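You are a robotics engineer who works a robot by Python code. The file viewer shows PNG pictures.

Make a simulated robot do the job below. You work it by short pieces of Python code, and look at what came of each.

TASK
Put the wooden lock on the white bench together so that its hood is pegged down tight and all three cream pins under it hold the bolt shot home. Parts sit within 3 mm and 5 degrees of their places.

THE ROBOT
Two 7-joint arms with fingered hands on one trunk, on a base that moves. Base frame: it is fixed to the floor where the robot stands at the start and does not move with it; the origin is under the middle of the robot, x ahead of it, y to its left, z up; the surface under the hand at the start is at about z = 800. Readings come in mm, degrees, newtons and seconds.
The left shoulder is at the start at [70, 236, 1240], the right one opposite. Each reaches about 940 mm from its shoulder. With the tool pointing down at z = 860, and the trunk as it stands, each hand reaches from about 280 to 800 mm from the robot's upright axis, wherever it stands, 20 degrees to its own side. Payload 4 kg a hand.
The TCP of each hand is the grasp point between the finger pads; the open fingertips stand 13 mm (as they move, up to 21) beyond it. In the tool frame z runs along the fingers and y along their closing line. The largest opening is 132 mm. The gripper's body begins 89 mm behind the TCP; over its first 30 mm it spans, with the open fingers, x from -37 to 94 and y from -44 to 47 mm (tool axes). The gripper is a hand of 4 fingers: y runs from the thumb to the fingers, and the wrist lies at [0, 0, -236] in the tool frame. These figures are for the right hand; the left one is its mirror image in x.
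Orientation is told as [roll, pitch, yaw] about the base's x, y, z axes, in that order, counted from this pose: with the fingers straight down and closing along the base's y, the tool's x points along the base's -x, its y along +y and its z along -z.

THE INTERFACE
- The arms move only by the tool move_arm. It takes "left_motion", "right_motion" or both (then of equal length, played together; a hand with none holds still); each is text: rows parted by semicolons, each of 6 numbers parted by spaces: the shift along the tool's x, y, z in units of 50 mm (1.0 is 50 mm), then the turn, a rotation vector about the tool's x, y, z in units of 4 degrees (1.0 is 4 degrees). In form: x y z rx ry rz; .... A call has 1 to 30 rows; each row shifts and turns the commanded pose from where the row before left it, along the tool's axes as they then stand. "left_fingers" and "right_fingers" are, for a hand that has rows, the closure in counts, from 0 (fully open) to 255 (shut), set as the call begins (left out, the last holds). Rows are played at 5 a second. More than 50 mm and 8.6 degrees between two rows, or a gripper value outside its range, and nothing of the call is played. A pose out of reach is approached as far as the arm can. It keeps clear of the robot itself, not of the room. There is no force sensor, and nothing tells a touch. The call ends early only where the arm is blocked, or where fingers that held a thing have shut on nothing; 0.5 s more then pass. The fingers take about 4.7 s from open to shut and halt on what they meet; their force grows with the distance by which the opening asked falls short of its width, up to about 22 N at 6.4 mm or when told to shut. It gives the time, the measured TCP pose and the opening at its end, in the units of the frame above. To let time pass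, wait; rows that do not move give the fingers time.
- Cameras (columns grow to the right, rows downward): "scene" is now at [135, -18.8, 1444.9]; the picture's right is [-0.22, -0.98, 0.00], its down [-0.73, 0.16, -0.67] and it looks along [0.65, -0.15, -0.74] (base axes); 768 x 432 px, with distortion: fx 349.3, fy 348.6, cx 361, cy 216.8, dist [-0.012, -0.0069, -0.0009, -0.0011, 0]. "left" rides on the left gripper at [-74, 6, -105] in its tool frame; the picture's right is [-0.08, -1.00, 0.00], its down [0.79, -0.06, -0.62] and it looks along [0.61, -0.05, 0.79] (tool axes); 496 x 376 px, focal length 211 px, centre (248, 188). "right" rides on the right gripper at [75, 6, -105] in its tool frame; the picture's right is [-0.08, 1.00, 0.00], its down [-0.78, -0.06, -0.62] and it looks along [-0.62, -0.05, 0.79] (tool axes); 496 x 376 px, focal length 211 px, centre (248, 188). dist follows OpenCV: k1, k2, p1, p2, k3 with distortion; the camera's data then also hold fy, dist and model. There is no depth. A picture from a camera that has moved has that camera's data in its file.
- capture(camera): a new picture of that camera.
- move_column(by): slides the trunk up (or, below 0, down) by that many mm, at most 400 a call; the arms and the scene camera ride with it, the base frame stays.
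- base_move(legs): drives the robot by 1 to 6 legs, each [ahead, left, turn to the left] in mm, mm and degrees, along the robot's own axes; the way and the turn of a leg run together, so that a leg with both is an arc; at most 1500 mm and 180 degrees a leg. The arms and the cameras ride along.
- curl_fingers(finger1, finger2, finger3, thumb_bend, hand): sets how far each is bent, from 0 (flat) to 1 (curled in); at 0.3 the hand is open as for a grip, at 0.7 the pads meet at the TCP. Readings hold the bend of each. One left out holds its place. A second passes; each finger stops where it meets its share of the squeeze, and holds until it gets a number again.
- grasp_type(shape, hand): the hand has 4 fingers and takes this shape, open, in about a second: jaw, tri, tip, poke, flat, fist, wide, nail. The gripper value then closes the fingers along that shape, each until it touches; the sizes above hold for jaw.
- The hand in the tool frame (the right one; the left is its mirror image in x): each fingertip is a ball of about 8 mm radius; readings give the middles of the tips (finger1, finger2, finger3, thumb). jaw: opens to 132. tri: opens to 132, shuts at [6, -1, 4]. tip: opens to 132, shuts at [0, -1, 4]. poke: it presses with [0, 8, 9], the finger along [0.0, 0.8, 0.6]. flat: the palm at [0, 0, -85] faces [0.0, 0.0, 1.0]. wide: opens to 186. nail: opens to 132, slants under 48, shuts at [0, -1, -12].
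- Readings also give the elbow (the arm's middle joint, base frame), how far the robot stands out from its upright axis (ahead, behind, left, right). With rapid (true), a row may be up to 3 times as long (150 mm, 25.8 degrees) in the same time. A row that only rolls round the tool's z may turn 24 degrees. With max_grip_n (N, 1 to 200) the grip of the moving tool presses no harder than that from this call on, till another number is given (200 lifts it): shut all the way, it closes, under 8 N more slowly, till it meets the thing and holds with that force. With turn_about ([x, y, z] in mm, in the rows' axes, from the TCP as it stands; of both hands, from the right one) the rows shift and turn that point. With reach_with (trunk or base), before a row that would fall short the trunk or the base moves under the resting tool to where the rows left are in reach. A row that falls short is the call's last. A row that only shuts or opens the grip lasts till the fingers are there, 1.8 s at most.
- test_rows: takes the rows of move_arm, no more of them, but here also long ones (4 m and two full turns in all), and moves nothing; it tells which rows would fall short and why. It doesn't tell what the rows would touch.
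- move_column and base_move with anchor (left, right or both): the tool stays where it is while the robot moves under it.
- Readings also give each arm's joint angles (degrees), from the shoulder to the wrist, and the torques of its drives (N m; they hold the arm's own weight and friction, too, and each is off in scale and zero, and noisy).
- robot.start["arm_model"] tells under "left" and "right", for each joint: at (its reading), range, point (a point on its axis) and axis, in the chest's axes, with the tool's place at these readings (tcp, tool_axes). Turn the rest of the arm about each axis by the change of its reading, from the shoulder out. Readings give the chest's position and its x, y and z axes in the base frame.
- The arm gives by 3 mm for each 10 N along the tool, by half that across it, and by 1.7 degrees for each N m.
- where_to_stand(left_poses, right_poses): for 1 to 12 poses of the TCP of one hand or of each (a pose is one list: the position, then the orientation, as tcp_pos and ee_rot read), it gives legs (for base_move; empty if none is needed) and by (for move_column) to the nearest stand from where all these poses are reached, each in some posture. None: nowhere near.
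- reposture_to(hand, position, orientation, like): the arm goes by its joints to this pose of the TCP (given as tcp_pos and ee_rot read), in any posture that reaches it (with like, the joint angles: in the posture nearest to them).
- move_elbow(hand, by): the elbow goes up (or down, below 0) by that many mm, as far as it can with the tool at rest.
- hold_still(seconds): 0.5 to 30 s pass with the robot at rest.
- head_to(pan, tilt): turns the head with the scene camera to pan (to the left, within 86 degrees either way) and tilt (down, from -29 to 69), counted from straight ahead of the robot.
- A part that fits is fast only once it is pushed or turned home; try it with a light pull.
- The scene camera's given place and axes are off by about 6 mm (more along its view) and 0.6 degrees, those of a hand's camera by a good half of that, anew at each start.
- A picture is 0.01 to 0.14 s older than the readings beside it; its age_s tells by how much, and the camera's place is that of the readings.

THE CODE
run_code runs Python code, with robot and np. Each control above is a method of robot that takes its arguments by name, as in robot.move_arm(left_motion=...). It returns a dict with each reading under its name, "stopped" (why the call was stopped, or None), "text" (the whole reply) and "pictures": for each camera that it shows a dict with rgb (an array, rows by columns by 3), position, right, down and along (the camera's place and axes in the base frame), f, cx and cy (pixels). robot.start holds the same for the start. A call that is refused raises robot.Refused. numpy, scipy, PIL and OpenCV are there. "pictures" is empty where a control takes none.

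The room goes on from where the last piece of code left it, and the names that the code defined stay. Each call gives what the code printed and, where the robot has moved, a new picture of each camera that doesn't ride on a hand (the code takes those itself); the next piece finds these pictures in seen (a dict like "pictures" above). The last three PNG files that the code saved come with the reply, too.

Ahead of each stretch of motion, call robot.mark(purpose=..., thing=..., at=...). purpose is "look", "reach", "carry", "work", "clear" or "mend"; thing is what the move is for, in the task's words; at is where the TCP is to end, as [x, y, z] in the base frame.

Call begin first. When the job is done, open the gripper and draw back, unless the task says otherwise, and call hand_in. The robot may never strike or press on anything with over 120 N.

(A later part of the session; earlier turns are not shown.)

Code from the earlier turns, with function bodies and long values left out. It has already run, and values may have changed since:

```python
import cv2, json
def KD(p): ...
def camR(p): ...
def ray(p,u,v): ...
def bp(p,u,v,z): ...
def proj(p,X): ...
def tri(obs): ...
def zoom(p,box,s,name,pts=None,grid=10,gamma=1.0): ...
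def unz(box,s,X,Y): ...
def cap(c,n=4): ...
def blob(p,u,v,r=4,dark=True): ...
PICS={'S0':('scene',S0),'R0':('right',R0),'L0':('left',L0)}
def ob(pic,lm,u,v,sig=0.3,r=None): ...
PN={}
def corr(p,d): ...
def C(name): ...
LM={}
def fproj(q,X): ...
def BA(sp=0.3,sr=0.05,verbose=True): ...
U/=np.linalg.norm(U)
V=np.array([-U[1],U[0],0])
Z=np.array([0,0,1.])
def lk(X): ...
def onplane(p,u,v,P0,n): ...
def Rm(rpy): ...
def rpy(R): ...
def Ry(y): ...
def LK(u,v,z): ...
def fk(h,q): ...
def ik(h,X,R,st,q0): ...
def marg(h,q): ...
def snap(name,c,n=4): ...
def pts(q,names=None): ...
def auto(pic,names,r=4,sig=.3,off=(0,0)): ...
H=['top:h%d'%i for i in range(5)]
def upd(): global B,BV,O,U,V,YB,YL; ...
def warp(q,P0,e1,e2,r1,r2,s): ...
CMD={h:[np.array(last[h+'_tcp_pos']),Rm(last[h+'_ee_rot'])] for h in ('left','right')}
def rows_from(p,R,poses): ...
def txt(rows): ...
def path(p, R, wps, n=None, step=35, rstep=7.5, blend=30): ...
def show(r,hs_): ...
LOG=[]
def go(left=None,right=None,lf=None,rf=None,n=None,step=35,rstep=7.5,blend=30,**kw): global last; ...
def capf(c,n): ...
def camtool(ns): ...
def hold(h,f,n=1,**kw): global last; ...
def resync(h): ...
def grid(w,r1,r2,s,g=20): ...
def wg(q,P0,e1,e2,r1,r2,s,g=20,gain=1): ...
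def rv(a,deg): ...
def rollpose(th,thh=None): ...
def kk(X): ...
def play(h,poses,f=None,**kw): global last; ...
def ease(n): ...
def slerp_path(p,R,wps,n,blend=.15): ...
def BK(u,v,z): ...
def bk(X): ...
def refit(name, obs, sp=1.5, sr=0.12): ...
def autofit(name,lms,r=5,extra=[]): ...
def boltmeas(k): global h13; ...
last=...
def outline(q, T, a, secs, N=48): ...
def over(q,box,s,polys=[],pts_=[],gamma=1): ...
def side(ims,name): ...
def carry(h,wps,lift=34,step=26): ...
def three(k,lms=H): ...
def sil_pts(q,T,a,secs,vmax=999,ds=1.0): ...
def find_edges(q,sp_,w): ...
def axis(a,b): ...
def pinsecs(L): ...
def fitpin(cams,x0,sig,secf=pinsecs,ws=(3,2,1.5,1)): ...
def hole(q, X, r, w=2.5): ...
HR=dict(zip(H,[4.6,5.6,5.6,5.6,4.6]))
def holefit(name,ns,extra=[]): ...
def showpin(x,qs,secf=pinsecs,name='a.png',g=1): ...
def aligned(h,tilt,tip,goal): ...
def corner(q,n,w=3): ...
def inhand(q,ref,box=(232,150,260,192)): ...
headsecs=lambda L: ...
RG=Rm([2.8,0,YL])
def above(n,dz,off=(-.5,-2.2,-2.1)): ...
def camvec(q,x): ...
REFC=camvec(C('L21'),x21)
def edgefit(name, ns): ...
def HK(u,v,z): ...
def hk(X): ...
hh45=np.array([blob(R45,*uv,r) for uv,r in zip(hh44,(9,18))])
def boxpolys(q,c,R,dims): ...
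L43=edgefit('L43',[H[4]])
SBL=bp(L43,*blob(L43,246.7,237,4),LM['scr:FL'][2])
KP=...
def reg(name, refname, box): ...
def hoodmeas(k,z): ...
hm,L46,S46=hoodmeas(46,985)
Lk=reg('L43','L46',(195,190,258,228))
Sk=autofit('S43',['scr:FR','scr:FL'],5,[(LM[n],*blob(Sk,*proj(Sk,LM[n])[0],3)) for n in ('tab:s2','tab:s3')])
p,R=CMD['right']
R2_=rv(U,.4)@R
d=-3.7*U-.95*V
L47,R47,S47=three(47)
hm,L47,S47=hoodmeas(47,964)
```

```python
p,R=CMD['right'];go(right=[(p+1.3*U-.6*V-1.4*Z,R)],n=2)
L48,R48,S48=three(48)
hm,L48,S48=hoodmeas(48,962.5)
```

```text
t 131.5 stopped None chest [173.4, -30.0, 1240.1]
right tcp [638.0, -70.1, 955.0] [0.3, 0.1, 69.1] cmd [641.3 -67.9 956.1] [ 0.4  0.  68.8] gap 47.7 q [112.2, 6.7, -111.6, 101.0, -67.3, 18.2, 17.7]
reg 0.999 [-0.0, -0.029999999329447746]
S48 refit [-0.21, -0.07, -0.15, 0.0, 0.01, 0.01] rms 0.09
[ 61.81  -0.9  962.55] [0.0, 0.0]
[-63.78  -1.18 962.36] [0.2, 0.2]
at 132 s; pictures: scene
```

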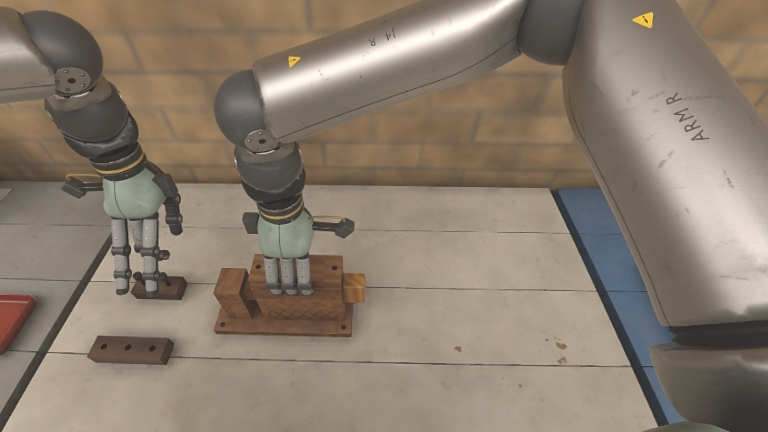

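```python
p,R=CMD['right'];play('right',[(p+.95*U+.5*V-.5*Z,R),(p+.95*U+.5*V-1.5*Z,R)])
L49,R49,S49=three(49)
hm,L49,S49=hoodmeas(49,961.5);print(np.array([blob(R49,*uv,r) for uv,r in zip(hh45,(9,18))]).ravel())
F=capf('right',16);q=dict(R49);q['rgb']=np.clip((F-F[63,229].mean()+10)*9,0,255)
side([over(q,(205,40,255,90),12),over(L49,(185,205,255,275),10,gamma=.8)],'a.png')
```

```text
t 132.1 stopped None chest [173.2, -30.1, 1240.1]
right tcp [638.1, -68.3, 955.1] [0.3, 0.1, 69.1] cmd [641.2 -66.9 954.6] [ 0.4  0.  68.8] gap 47.8 q [112.1, 6.4, -111.6, 100.8, -67.3, 18.2, 17.8]
[[22.9, 31.4, 4.6], [0.0, 31.4, 4.8], [-23.9, 31.6, 5.1], [0.6, -33.8, 3.0]]
reg 0.998 [0.05999999865889549, -0.09000000357627869]
S49 refit [-0.21, -0.1, -0.13, 0.0, 0.01, 0.01] rms 0.08
[ 63.23  -0.84 962.42] [0.1, 0.1]
[-62.49  -1.09 962.34] [0.1, 0.1]
[251.8 251.  228.2  63.6]
at 132 s; pictures: scene, a.png
```

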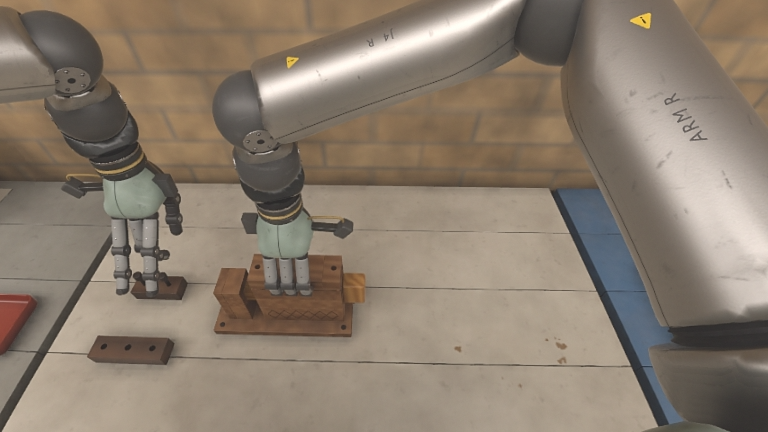

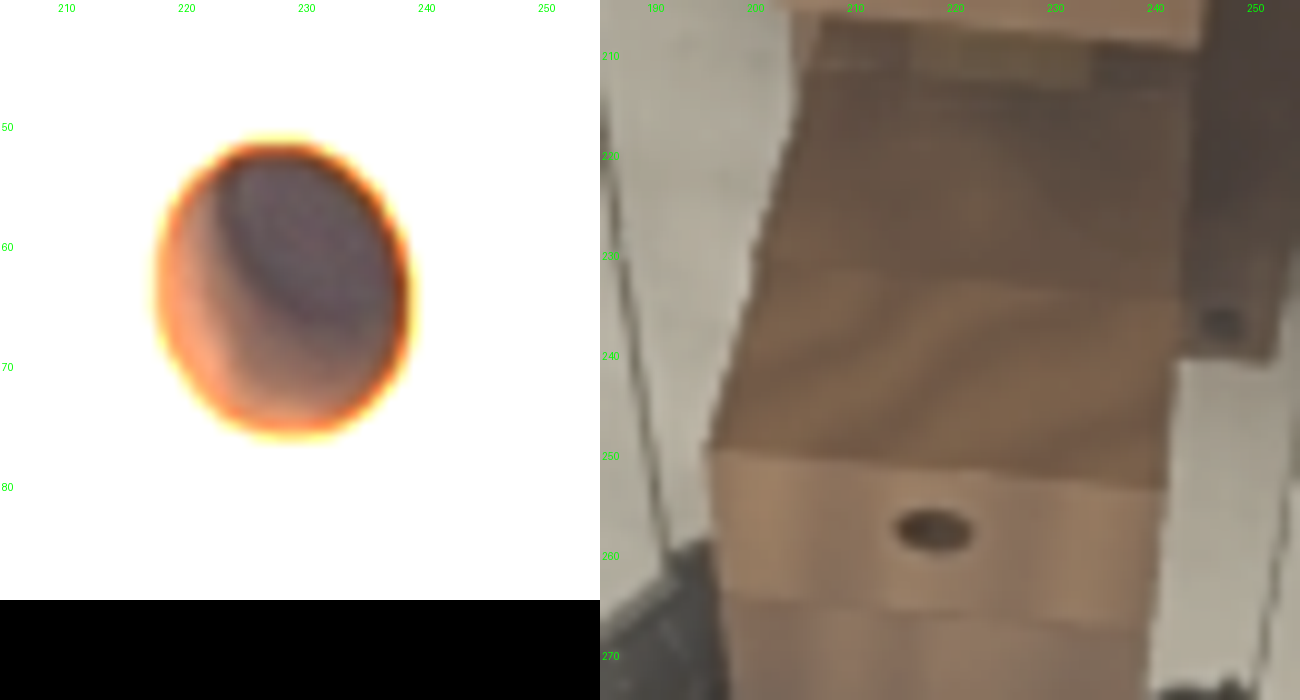

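```python
p,R=CMD['right'];play('right',[(p-.2*U+.45*V+.7*Z,R)])
L50,R50,S50=three(50)
hm,L50,S50=hoodmeas(50,962.4);print(np.array([blob(R50,*uv,r) for uv,r in zip(hh45,(9,18))]).ravel())
```

```text
t 132.5 stopped None chest [173.3, -30.1, 1240.1]
right tcp [637.9, -68.2, 955.2] [0.3, 0.1, 69.1] cmd [640.7 -66.9 955.3] [ 0.4  0.  68.8] gap 47.8 q [112.1, 6.4, -111.5, 100.8, -67.3, 18.3, 17.8]
[[22.9, 31.4, 4.6], [0.0, 31.4, 4.8], [-23.9, 31.6, 5.1], [0.6, -33.8, 3.0]]
reg 0.996 [0.0, -0.14000000059604645]
S50 refit [-0.17, -0.1, -0.21, 0.0, 0.02, 0.02] rms 0.09
[ 63.28  -0.7  962.44] [0.0, 0.0]
[-62.32  -0.72 962.4 ] [0.0, 0.0]
[251.5 251.  228.   63.7]
at 133 s; pictures: scene
```

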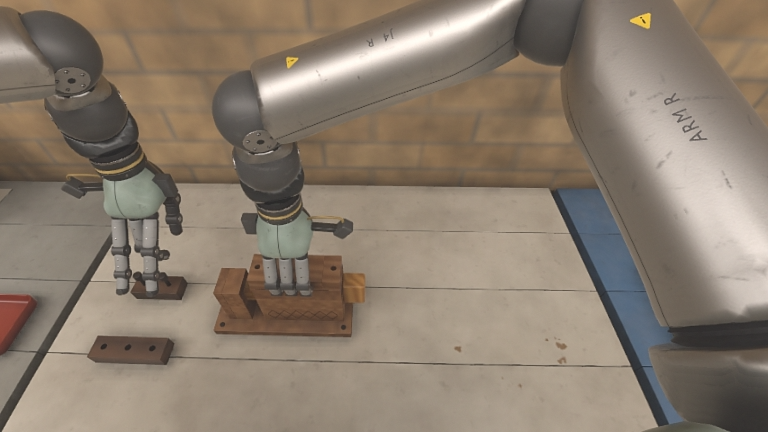

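```python
RO=Rm([0,-20,105])
RW=[(LK(0,-3,1000),Ry(YL)),(LK(-175,-130,990),RO)]
OFF=(.2,-2.8,-2.4)
LW=[(above('g:1',70,OFF),RG),(above('g:1',20,OFF),RG)]
t=robot.test_rows(right_motion=txt(rows_from(*CMD['right'],RW)),left_motion=txt(rows_from(*CMD['left'],LW)))['text'];print(t)
if 'short' not in t:
    robot.mark(purpose='clear',thing='hood',at=[float(v) for v in RW[-1][0]])
    hold('right',105)
    L51,R51,S51=three(51);hm,L51,S51=hoodmeas(51,962.4)
    robot.mark(purpose='reach',thing='first peg',at=[float(v) for v in above('g:1',0,OFF)])
    go(left=LW,right=RW,step=26,blend=20)
    L52,R52,S52=three(52)
    x,_=fitpin([(L52,999)],[*lk(LM['g:1']),0,0,14],np.array([3,3,.3,.1,.1,1]),headsecs)
    d=camR(L52)@(camvec(L52,x)-REFC);print('move needed',d@U,d@V,d[2])
    showpin(x,[(L52,8,40)],headsecs,g=.55);zoom(R52,(0,0,496,376),3,'b.png',pts(R52,['scr:FR','scr:BR','scr:FL','top:BR','cBL']),grid=20)
```

```text
every row is in reach
left fingertips at the last pose, as now bent (base frame): [[693.0, 241.0, 894.0], [754.0, 193.0, 875.0], [674.0, 199.0, 897.0], [801.0, 175.0, 876.0]]
right fingertips at the last pose, as now bent (base frame): [[670.0, -303.0, 977.0], [665.0, -282.0, 985.0], [659.0, -262.0, 992.0], [728.0, -266.0, 987.0]]
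t 134.1 stopped None chest [173.2, -30.0, 1240.1]
right tcp [638.0, -68.1, 955.3] [0.3, 0.1, 69.1] cmd [640.7 -66.9 955.3] [ 0.4  0.  68.8] gap 77.0 q [112.2, 6.4, -111.5, 100.8, -67.3, 18.2, 17.8]
[[22.9, 48.0, 4.9], [0.3, 47.3, 5.3], [-22.9, 47.0, 5.5], [-0.1, -47.7, 4.3]]
reg 0.997 [0.10999999940395355, -0.10000000149011612]
S51 refit [-0.15, -0.07, -0.14, 0.0, 0.01, 0.01] rms 0.08
[ 63.42  -0.52 962.52] [0.0, 0.0]
[-62.17  -0.51 962.47] [0.1, 0.1]
t 137.7 stopped None chest [173.0, -30.7, 1240.2]
left tcp [777.8, 184.7, 882.4] [2.9, 0.0, 69.1] cmd [780.4 184.4 880.8] [ 2.8  0.  69. ] gap 33.0 q [107.0, 35.3, -127.9, 85.7, -65.4, 17.4, -55.2]
right tcp [694.8, -274.4, 988.0] [-0.2, -20.0, 105.3] cmd [ 697.8 -275.5  990. ] [  0. -20. 105.] gap 77.2 q [118.2, 37.3, -126.2, 94.1, -57.1, 37.0, -52.5]
top [285.51 -40.16 863.21] tilt [ 0.01 -0.  ] L 14.0 sd [0.23 0.11 0.3  0.1  0.1  1.  ] tip [285.51 -40.16 849.21] n [45] rms 0.52
move needed 2.9270688524038517 0.33063644400662007 -19.392256932990506
at 138 s; pictures: scene, a.png, b.png
```

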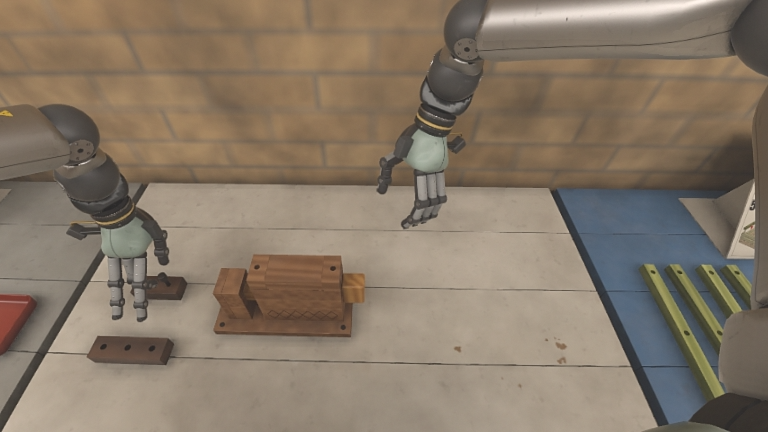

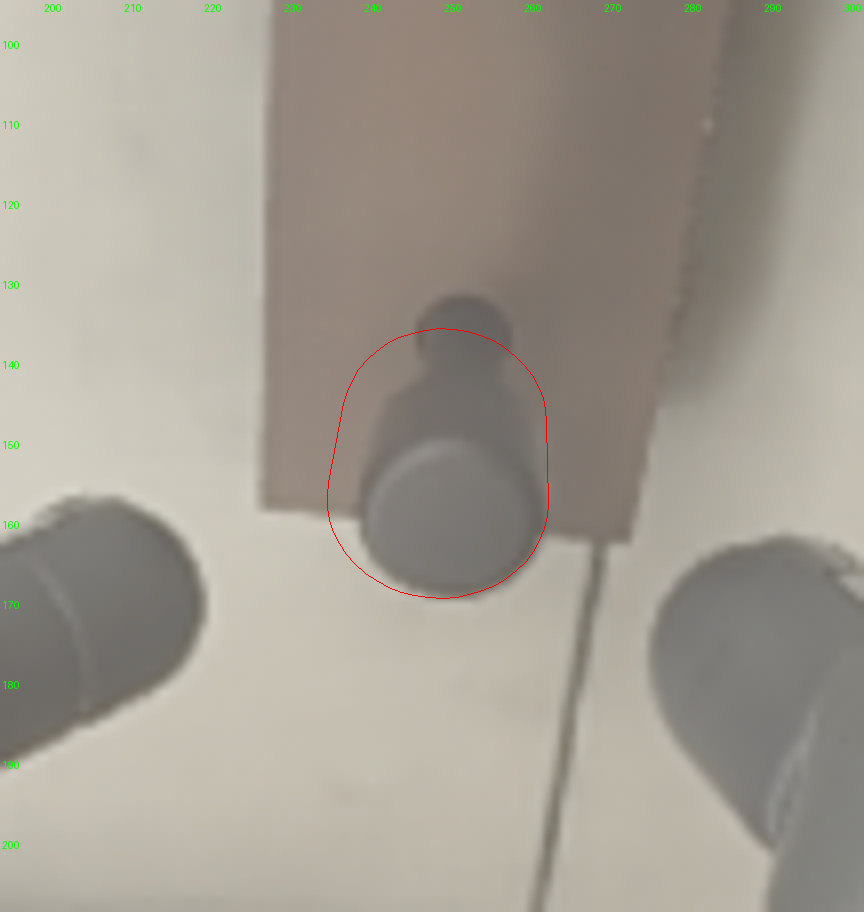

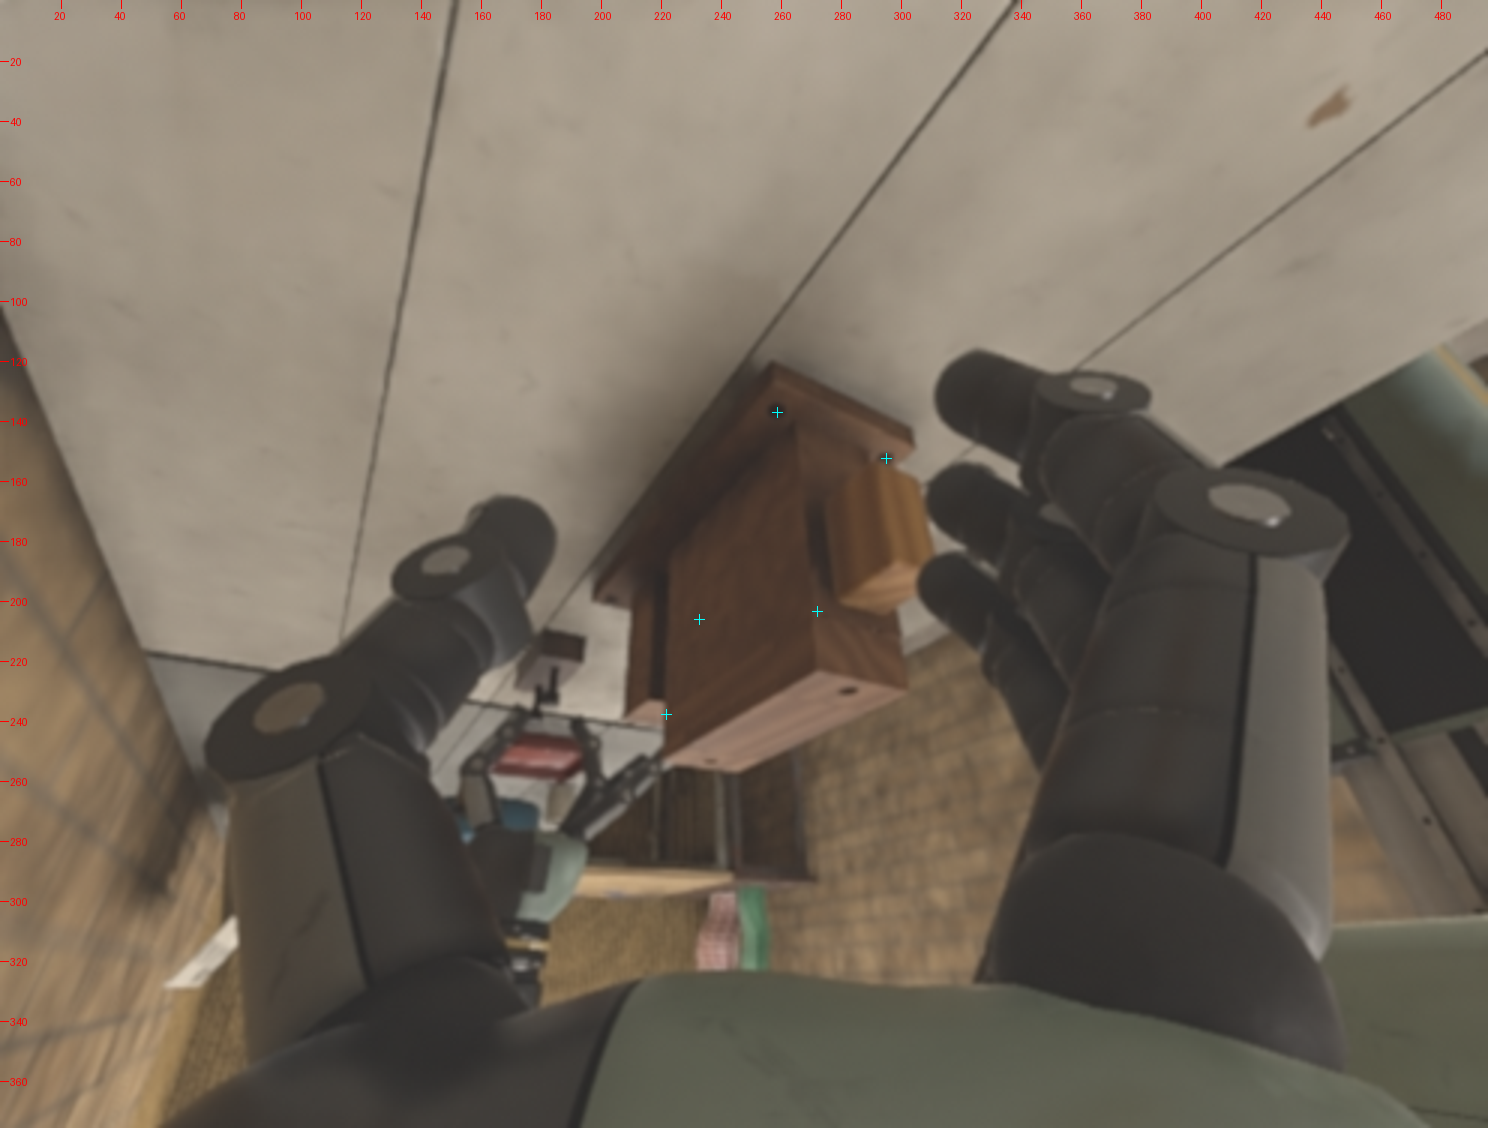

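```python
def gam(q,g=.5):
    q=dict(q);q['rgb']=np.clip(255*(q['rgb']/255.)**g*1.6-100,0,255);q.pop('_sp',None);return q
pegsecs=lambda L:[(0,7.5,12,7.5),(12,4,L-4,4),(L-4,4,L,2.2)]
pegup=lambda L:[(0,7.5,12,7.5),(12,4,L,4)]
peghead=lambda L:[(0,7.5,L,7.5)]
for n in ('g:1','g:2'): x20,_=fitpin([(gam(C('L20')),999)],[*lk(LM[n]),0,0,12],np.array([3,3,.3,.1,.1,2]),peghead)
x,_=fitpin([(gam(L52),999)],[*lk(LM['g:1']),0,0,12],np.array([3,3,.3,.1,.1,1]),peghead)
d=camR(L52)@(camvec(L52,x)-REFC);print('move needed',d@U,d@V,d[2])
x[5]=34.6;x20[5]=34.6
showpin(x,[(L52,9,20)],pegup,'a.png',.55);showpin(x20,[(C('L20'),10,20)],pegup,'b.png',.55)
```

```text
top [283.44 -40.07 863.35] tilt [-0. -0.] L 11.5 sd [0.24 0.33 0.32 0.1  0.1  0.27] tip [283.44 -40.07 851.82] n [68] rms 0.15
top [333.43 -40.06 863.41] tilt [ 0.01 -0.  ] L 11.5 sd [0.13 0.36 0.35 0.1  0.1  0.22] tip [333.43 -40.06 851.92] n [87] rms 0.16
top [284.05 -41.3  863.2 ] tilt [-0.    0.01] L 11.9 sd [0.21 0.06 0.29 0.1  0.1  0.37] tip [284.05 -41.3  851.31] n [80] rms 0.26
move needed 1.4646548752944846 -0.8074935309958573 -19.39791609809236
at 138 s; pictures: a.png, b.png
```

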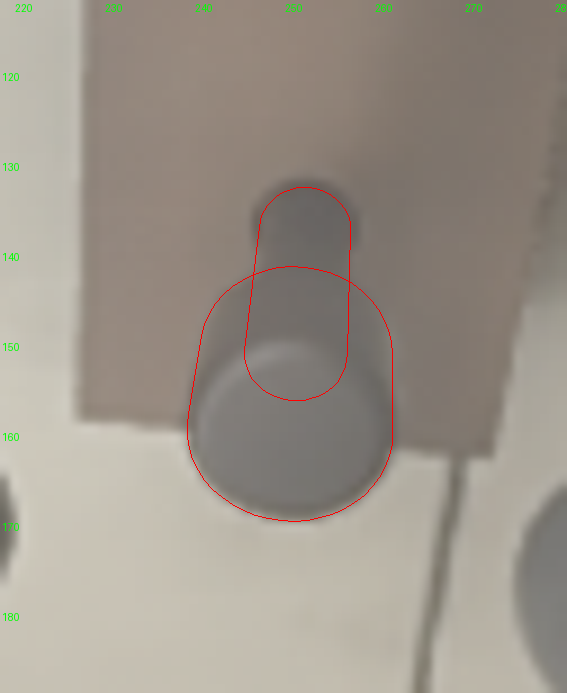

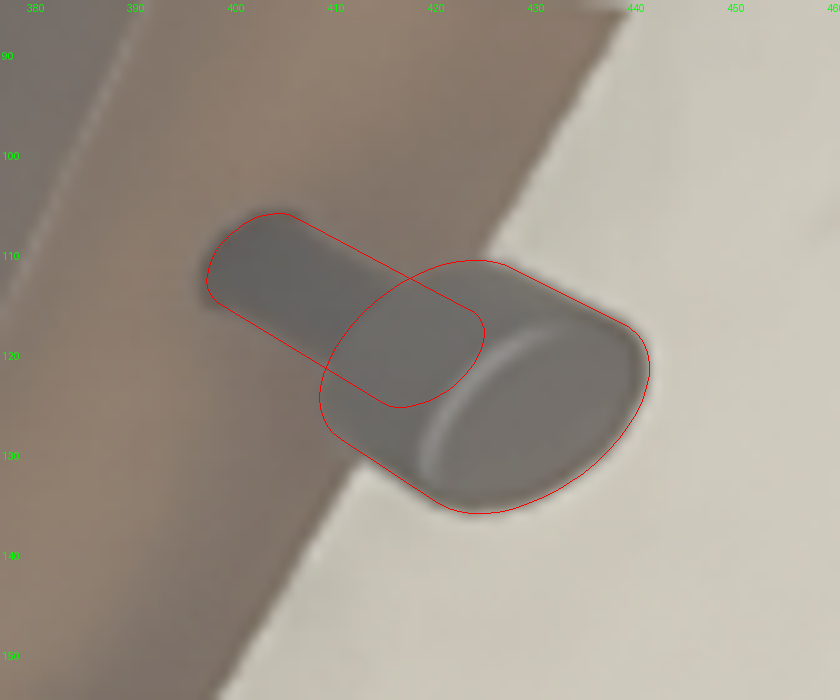

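```python
LM['hR']=LK(-62.2,-.2,962.45);LM['hL']=LK(63.4,-.2,962.45);HR['hR']=HR['hL']=4.4
p,R=CMD['left'];go(left=[(p+1.4*U-.7*V-18.8*Z,R)],n=4,lf=206)
L53=snap('L53','left',4)
x,_=fitpin([(gam(L53),999)],[*lk(LM['g:1']),0,0,12],np.array([3,3,.3,.1,.1,1]),peghead);d=camR(L53)@(camvec(L53,x)-REFC);print('left over',d@U,d@V,d[2])
if abs(d@U-.7*d[2])<1.8 and abs(d@V)<1.5:
    hold('left',240,max_grip_n=5)
    L54=snap('L54','left',4)
    if 10<last['left_finger_gap']<16:
        robot.mark(purpose='carry',thing='first peg',at=[float(v) for v in LK(-62,0,980)])
        carry('left',[(LK(272,-38,975),RG),(LK(130,-20,1040),RG),(LK(-30,-6,1038),RG2),(LK(-62,-3,1028),RG2)],step=28)
        L55,R55,S55=three(55)
        side([over(L55,(190,60,310,210),6,[],pts(L55,['hR','hL']),.55),over(R55,(250,205,320,300),9,[],pts(R55,['hR','hL']),.6)],'a.png');over(S55,(280,200,370,290),10,[],pts(S55,['hR']),.7).save('b.png')
```

```text
t 139.0 stopped None chest [173.5, -32.2, 1239.3]
left tcp [778.6, 184.5, 862.1] [2.9, 0.0, 69.1] cmd [781.5 185.4 862. ] [ 2.8  0.  69. ] gap 25.7 q [103.0, 35.8, -124.8, 83.7, -66.4, 14.8, -56.9]
top [283.4  -40.77 863.17] tilt [-0.    0.01] L 11.7 sd [0.25 0.05 0.29 0.1  0.1  0.26] tip [283.4  -40.77 851.51] n [92] rms 0.23
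left over -0.3552289212342332 0.2955264647767988 0.5858404125611208
t 140.5 stopped None chest [173.4, -32.1, 1239.3]
left tcp [778.5, 184.6, 862.1] [2.9, 0.0, 69.1] cmd [781.5 185.4 862. ] [ 2.8  0.  69. ] gap 12.6 q [103.0, 35.8, -124.8, 83.7, -66.3, 14.8, -56.9]
[[-22.9, 94.1, -4.5], [-0.3, 11.9, 4.9], [22.8, 94.1, -5.0], [0.1, -16.7, 2.9]]
t 146.1 stopped None chest [172.3, -33.5, 1239.6]
left tcp [614.3, -124.6, 1027.9] [4.0, 1.3, 69.1] cmd [ 619.6 -124.5 1028. ] [ 4.2  1.2 69. ] gap 12.7 q [119.9, 4.7, -108.2, 98.3, -69.4, 31.3, -10.0]
[[-23.2, 81.6, 1.8], [-0.3, 11.9, 4.9], [22.9, 81.9, 2.1], [0.1, -16.7, 2.9]]
at 146 s; pictures: scene, a.png, b.png
```

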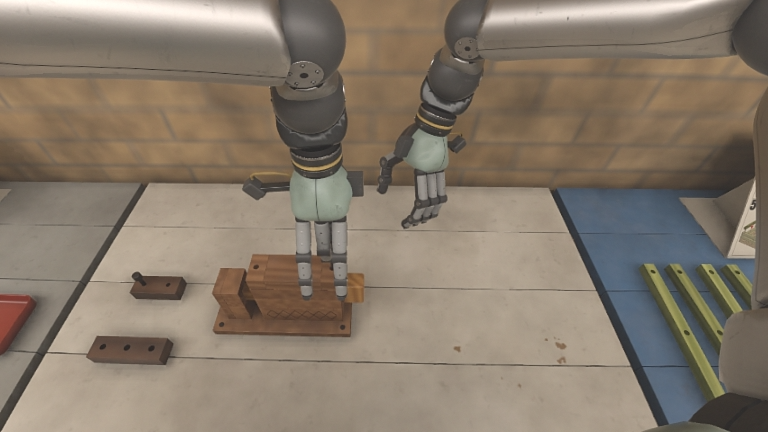

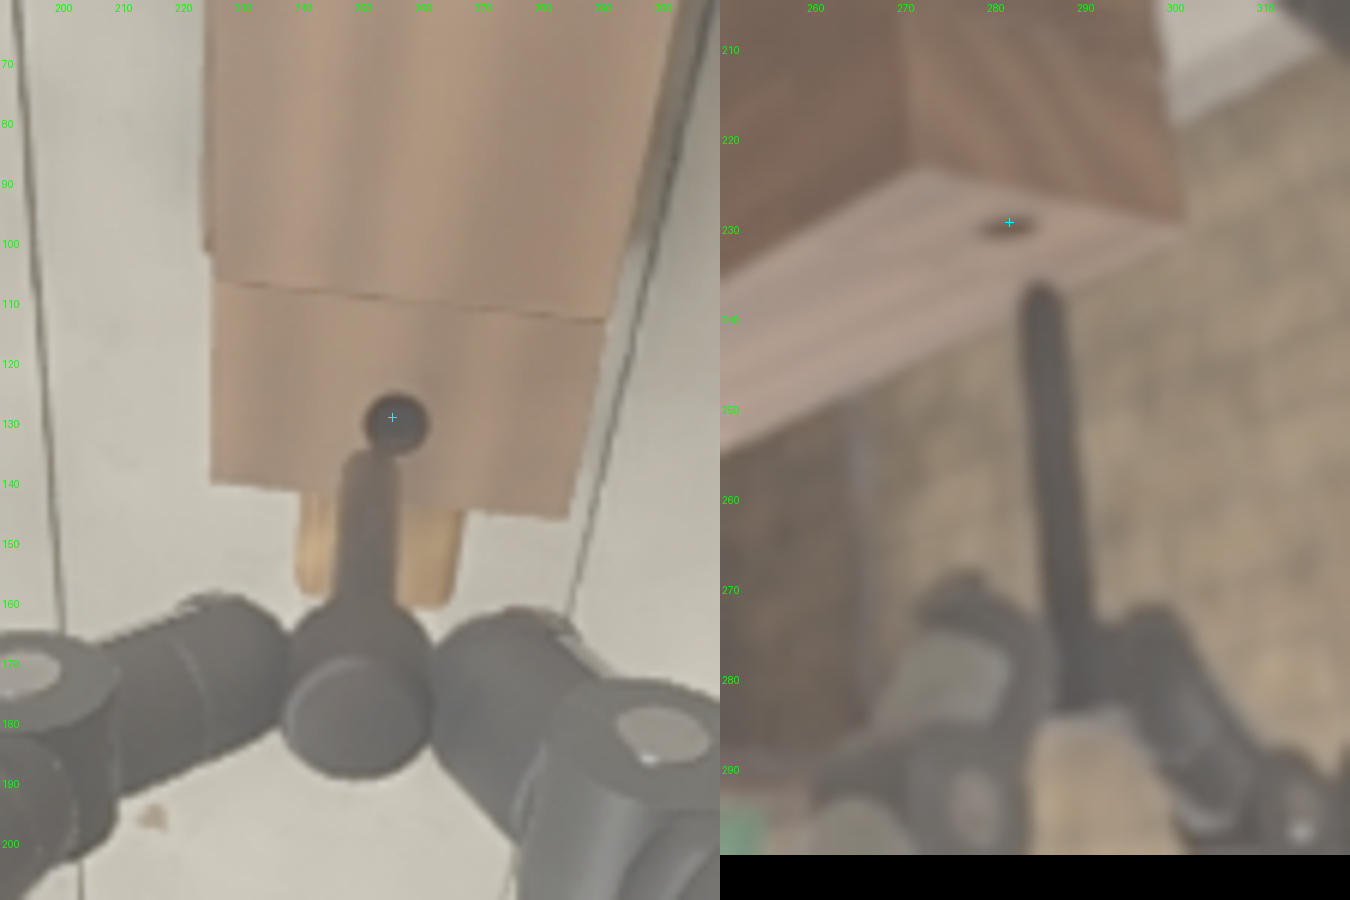

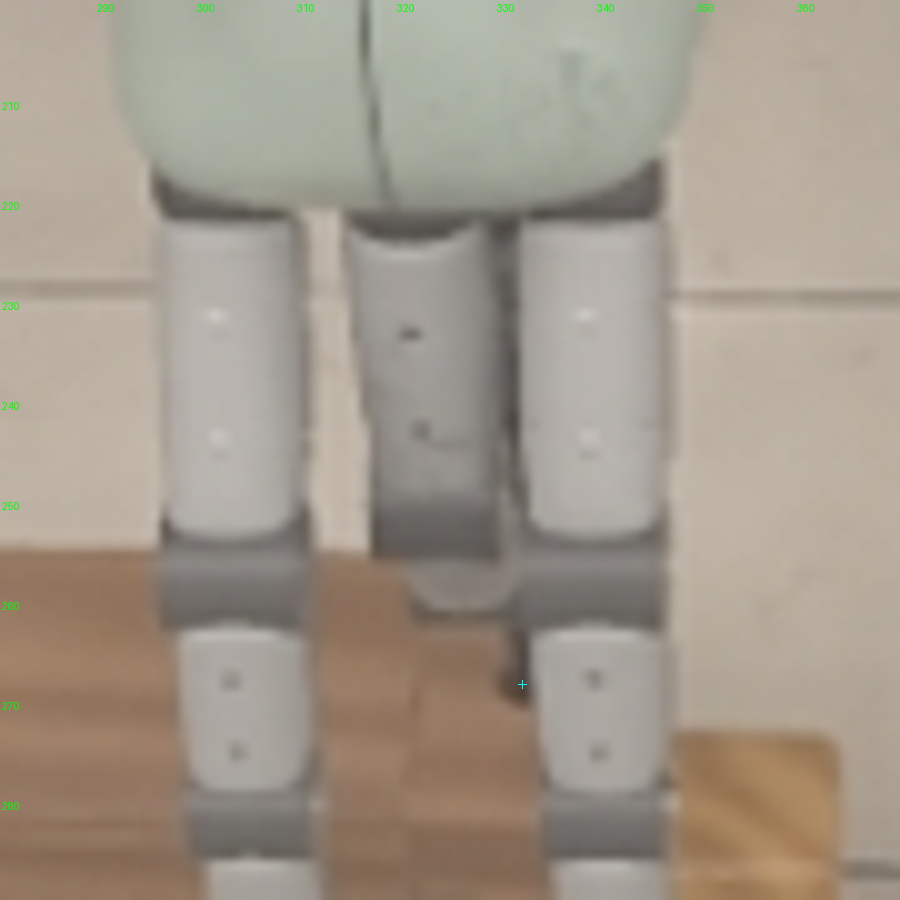

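```python
LM['kFR']=LK(-74.4,25.6,962.45);LM['kBR']=LK(-74.4,-26,962.45);LM['kFL']=LK(75.6,25.6,962.45);LM['kBL']=LK(75.6,-26,962.45)
L55=refit('L55',[(LM['hR'],*hole(L55,LM['hR'],4.4)[0]),(LM['kFR'],224.5,139.7),(LM['kBR'],284,146)])
R55=holefit('R55',['hR','hL'],[(LM['scr:BR'],*hole(gam(R55),LM['scr:BR'],4.7)[0])])
x,tip=fitpin([(gam(L55),999),(gam(R55),272)],[-62.5,3.5,1029,0,0,57],np.array([3,3,1,3,3,3]),pegsecs)
showpin(x,[(L55,9,20),(R55,12,14)],pegsecs,g=.55)
```

```text
L55 refit [-0.66, -0.45, -0.47, 0.0, -0.02, 0.0] rms 0.27
radii [4.43, 6.6]
R55 refit [0.45, -0.18, 2.96, 0.14, -0.01, 0.08] rms 0.49
top [ -63.77    1.04 1029.3 ] tilt [-0.09  1.51] L 57.3 sd [0.31 0.06 0.35 0.43 0.11 0.49] tip [-63.85   2.55 972.07] n [158, 78] rms 0.33
at 146 s; pictures: a.png
```

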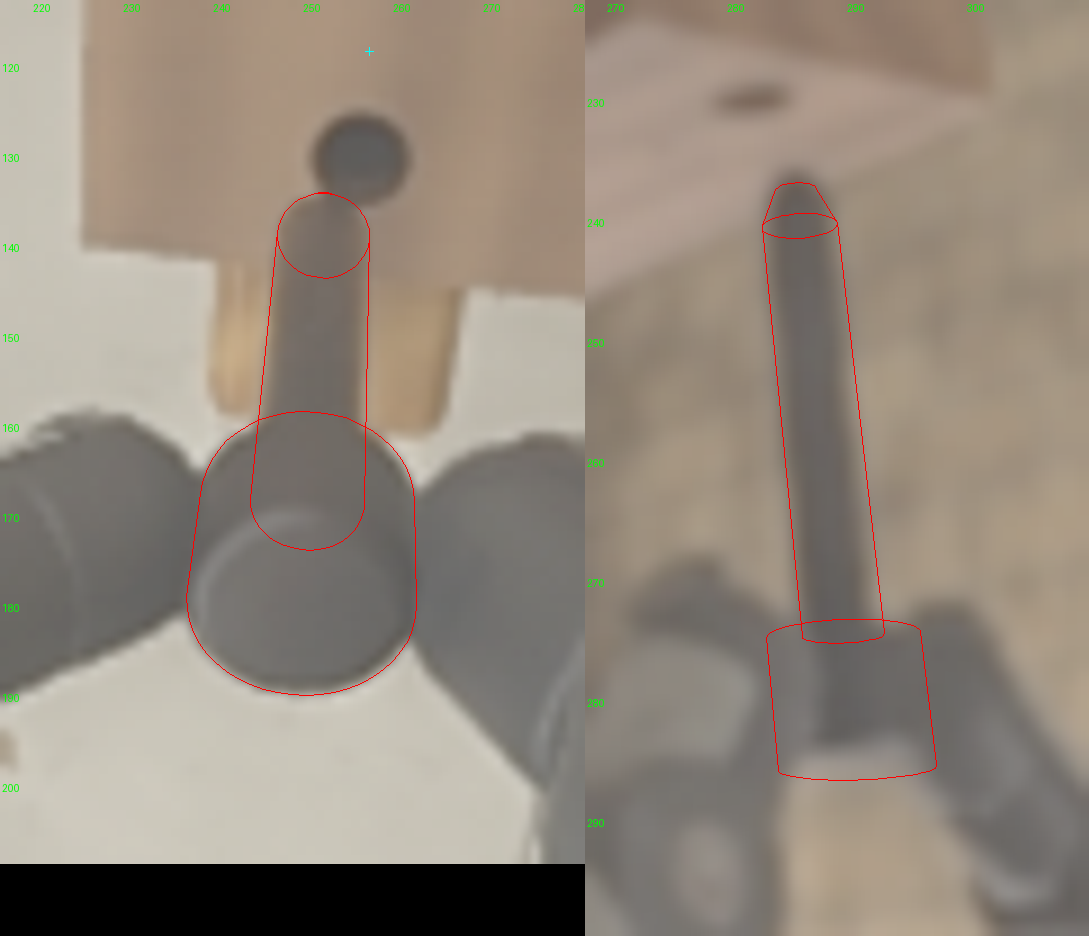

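```python
PN.pop('R55');R55=holefit('R55',['hR'],[(LM['kBR'],272,223),(LM['kFR'],301.5,229.3)])
x,tip=fitpin([(gam(L55),999),(gam(R55),272)],x,np.array([3,3,1,3,3,3]),pegsecs)
go(left=[aligned('left',x[3:5],tip,(-62.2,-.3,965))],n=3)
L56,R56,S56=three(56)
def cornerfit(name,ns):
    q=C(name);return refit(name,[corner(q,n) for n in ns])
print(corner(L55,'kFR')[1:],corner(L55,'kBR')[1:],proj(L55,[LM['kFR'],LM['kBR']]))
for n in ('kFR','kBR'): LM[n+'l']=bp(L55,*corner(L55,n)[1:],962.45)
L56=cornerfit('L56',['kFRl','kBRl']);R56=reg('R56','R55',(225,130,305,222))
x,tip=fitpin([(gam(L56),999),(gam(R56),266)],[-62.2,-.2,1022.4,0,0,x[5]],np.array([3,3,1,3,3,.2]),pegsecs,ws=(2,1.5,1))
showpin(x,[(L56,9,20),(R56,12,14)],pegsecs,g=.55)
```

```text
radii [4.43]
R55 refit [-0.14, -0.61, -1.26, -0.0, 0.04, 0.02] rms 0.37
top [ -63.84    1.03 1029.24] tilt [-0.12  1.61] L 56.8 sd [0.3  0.06 0.33 0.4  0.11 0.44] tip [-63.96   2.63 972.42] n [157, 79] rms 0.30
t 147.2 stopped None chest [172.3, -33.3, 1239.6]
left tcp [617.6, -123.7, 1021.5] [2.4, 1.2, 69.1] cmd [ 621.5 -123.5 1020.7] [ 2.6  1.1 69. ] gap 12.7 q [119.4, 5.1, -108.4, 99.7, -68.7, 28.7, -9.1]
(np.float32(224.52489), np.float32(139.9444)) (np.float32(283.86197), np.float32(146.2832)) [[224.5 140. ]
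 [283.9 146.3]]
L56 refit [0.05, -0.05, 0.22, 0.0, 0.0, 0.0] rms 0.02
reg 0.999 [0.0, -0.05000000074505806]
top [ -61.63   -1.58 1022.09] tilt [0.79 0.16] L 56.8 sd [0.22 0.06 0.25 0.3  0.11 0.19] tip [-60.84  -1.43 965.29] n [151, 73] rms 0.34
at 147 s; pictures: scene, a.png
```

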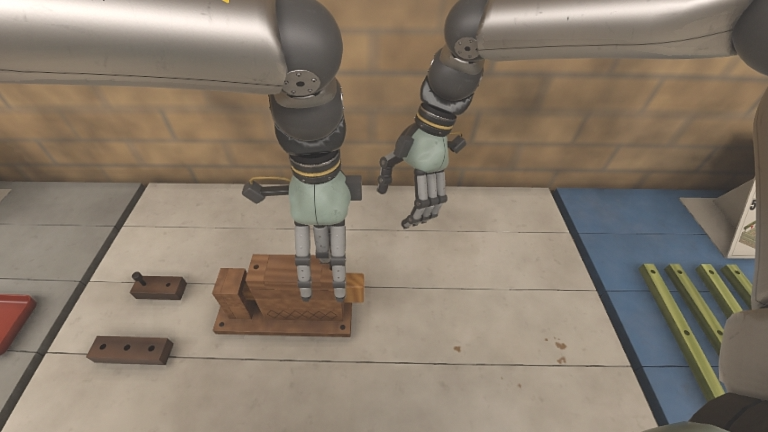

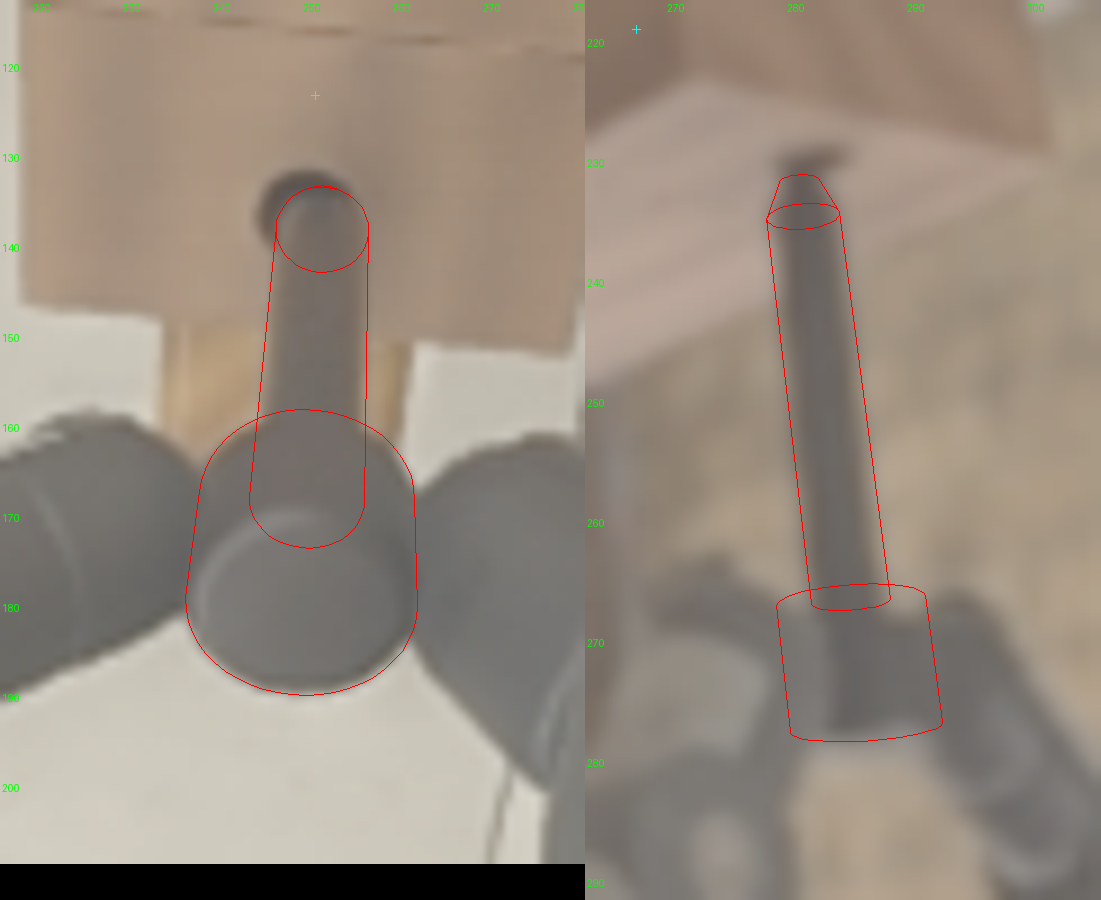

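```python
p,R=CMD['left'];play('left',[(p+1.1*V-.85*U-dz*Z,R) for dz in (1,3.5)])
L57,R57,S57=three(57)
L57=cornerfit('L57',['kFRl','kBRl']);R57=reg('R57','R55',(225,130,305,222))
x,tip=fitpin([(gam(L57),999),(gam(R57),263)],[-62.2,-.2,1018.7,0,0,56.8],np.array([3,3,1,3,3,.2]),pegsecs,ws=(2,1.5,1))
showpin(x,[(L57,9,20),(R57,12,14)],pegsecs,g=.55)
```

```text
t 147.9 stopped None chest [172.4, -33.4, 1239.6]
left tcp [616.6, -122.5, 1016.5] [2.5, 1.1, 69.1] cmd [ 620.1 -123.9 1017.2] [ 2.6  1.1 69. ] gap 12.7 q [119.0, 5.0, -108.5, 99.9, -68.5, 28.2, -8.8]
[[-23.2, 81.6, 1.8], [-0.3, 11.9, 4.9], [22.9, 81.9, 2.1], [0.1, -16.7, 2.9]]
L57 refit [-0.95, 0.6, 3.56, -0.02, -0.04, 0.12] rms 0.54
reg 0.999 [0.029999999329447746, -0.05999999865889549]
top [ -61.19    1.09 1018.92] tilt [-0.11  0.18] L 56.7 sd [0.22 0.09 0.23 0.25 0.15 0.19] tip [-61.31   1.27 962.18] n [145, 75] rms 0.45
at 148 s; pictures: scene, a.png
```

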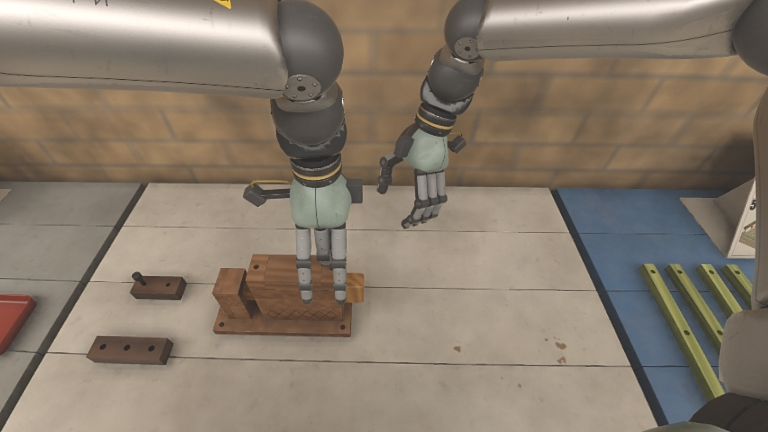

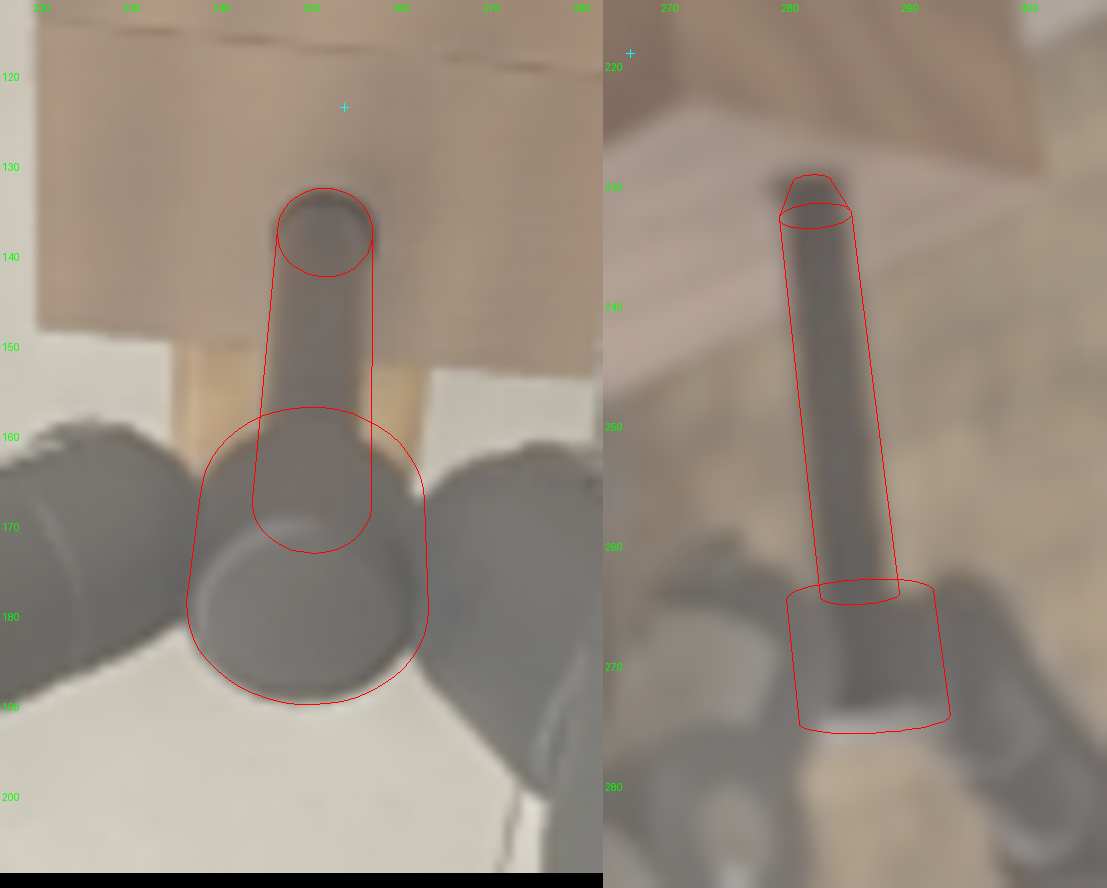

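```python
PB=(236,160,262,190)
def inh(q,ref):
    a=cv2.cvtColor(ref['rgb'],cv2.COLOR_RGB2GRAY)[165:186,240:258].astype(np.float32);b=cv2.cvtColor(q['rgb'],cv2.COLOR_RGB2GRAY)[159:192,234:264].astype(np.float32)
    a=np.minimum(a,85);b=np.minimum(b,85)
    m=cv2.matchTemplate(cv2.resize(b,None,fx=4,fy=4),cv2.resize(a,None,fx=4,fy=4),cv2.TM_CCOEFF_NORMED);_,s,_,l=cv2.minMaxLoc(m);d=np.array(l)/4-6
    e=[np.interp(.5,(lambda v:(v-v[0])/(v[-1]-v[0]))(np.maximum.accumulate(p['rgb'][184:198,246:252].astype(float).mean((1,2)))),np.arange(184,198)) for p in (ref,q)]
    print('shift',d,round(s,2),'lower edge',np.round(e,2).tolist(),last['left_joint torques']);return abs(e[1]-e[0])
p,R=CMD['left'];play('left',[(p-.3*V-dz*Z,R) for dz in (1.5,4,8,12,16,20,23,26,29,32)])
L58=snap('L58','left',4)
if inh(L58,L57)<1.0:
    p,R=CMD['left'];go(left=[(p-7*Z,R)],n=4)
L59,R59,S59=three(59);inh(L59,L57);R59=reg('R59','R55',(225,130,305,222))
side([over(L58,(210,125,290,205),7,gamma=.55),over(L59,(210,125,290,205),7,gamma=.55),over(R59,(255,210,310,270),10,outline(R59,LK(-62.5,0,974.45),-Z,peghead(12)),gamma=.55)],'a.png')
```

```text
t 150.2 stopped None chest [172.5, -33.4, 1239.6]
left tcp [617.9, -123.8, 983.7] [2.5, 1.1, 69.1] cmd [ 620.4 -124.   985.2] [ 2.6  1.1 69. ] gap 9.9 q [115.7, 4.5, -110.3, 99.9, -66.9, 24.6, -8.5]
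[[-23.2, 81.6, 1.8], [0.1, 7.7, 4.0], [22.9, 81.9, 2.1], [0.4, -13.7, 1.3]]
shift [3. 6.] 0.48 lower edge [189.58, 184.5] [28.37, 3.46, 7.59, -2.4, 0.24, -0.1, 0.03]
shift [3. 6.] 0.47 lower edge [189.58, 184.5] [28.37, 3.46, 7.59, -2.4, 0.24, -0.1, 0.03]
reg 0.996 [-0.10000000149011612, 0.05000000074505806]
at 150 s; pictures: scene, a.png
```

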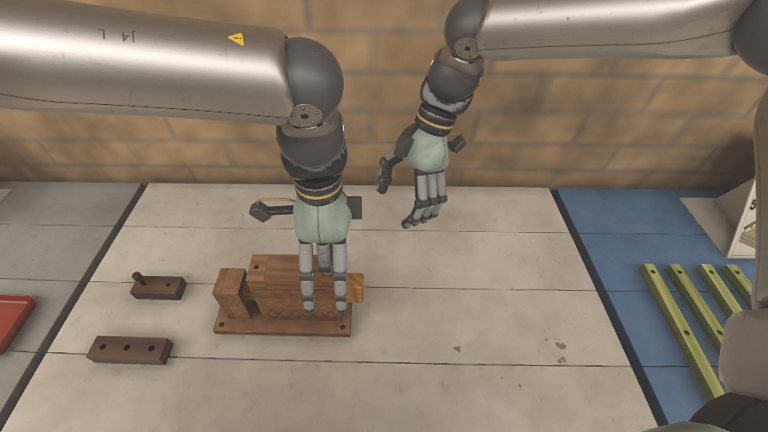

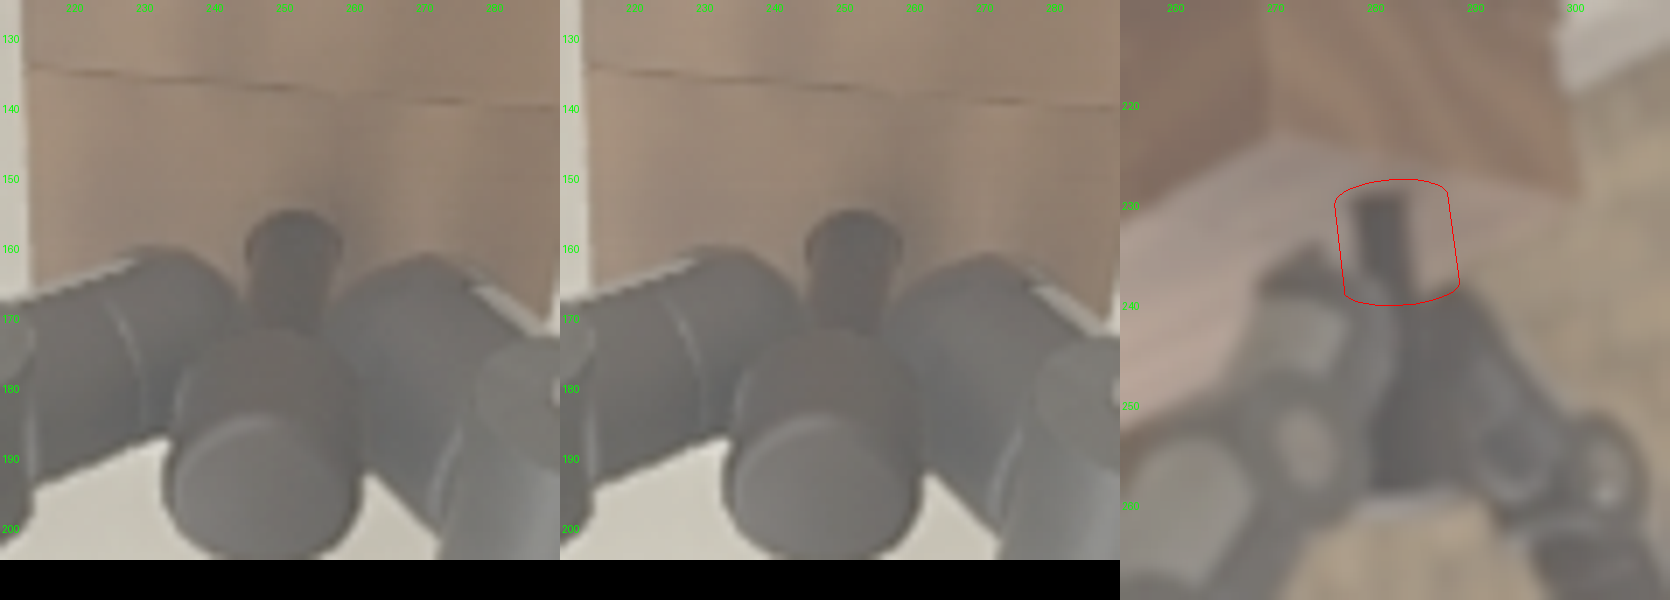

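```python
x,tip=fitpin([(gam(L59),999),(gam(R59),999)],[-62.2,.5,998.5,0,0,12],np.array([2,2,3,.5,.5,.2]),peghead,ws=(2,1.5,1))
S59=autofit('S59',['scr:FR','scr:FL'],5,[(LM[n],*blob(S59,*proj(S59,LM[n])[0],3)) for n in ('tab:s2','tab:s3')])
S52=autofit('S52',['scr:FR','scr:FL'],5,[(LM[n],*blob(S52,*proj(S52,LM[n])[0],3)) for n in ('tab:s2','tab:s3')])
with np.printoptions(precision=2): print([lk(bp(q,*hole(q,LM['hL'],4.3)[0],962.45)) for q in (S52,S59)])
for l in LOG[-3:]: print(l[1]['left_joint torques'])
side([over(R57,(255,185,310,280),9,gamma=.5),over(R59,(255,185,310,280),9,outline(R59,LK(*x[:3]),-Z,pegsecs(56.8)),gamma=.5),over(L59,(200,100,305,215),6,outline(L59,LK(*x[:3]),-Z,pegup(x[2]-962.45)),gamma=.55)],'a.png')
```

```text
top [-62.93  -0.73 999.34] tilt [-0.1  -0.08] L 11.8 sd [0.18 0.06 0.16 0.5  0.43 0.18] tip [-62.95  -0.75 987.52] n [96, 34] rms 0.34
S59 refit [0.05, 0.05, -0.04, -0.0, 0.01, 0.01] rms 0.04
S52 refit [-0.13, -0.18, -0.54, -0.0, 0.01, 0.0] rms 0.10
[array([ 63.51,  -0.58, 962.45]), array([ 62.97,  -0.39, 962.45])]
[32.19, -2.21, 7.56, -1.58, 0.12, 0.07, 0.04]
[32.76, -1.78, 7.23, -1.19, 0.2, 0.06, 0.05]
[27.41, 4.61, 7.47, -2.35, 0.26, -0.02, 0.09]
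at 150 s; pictures: a.png
```

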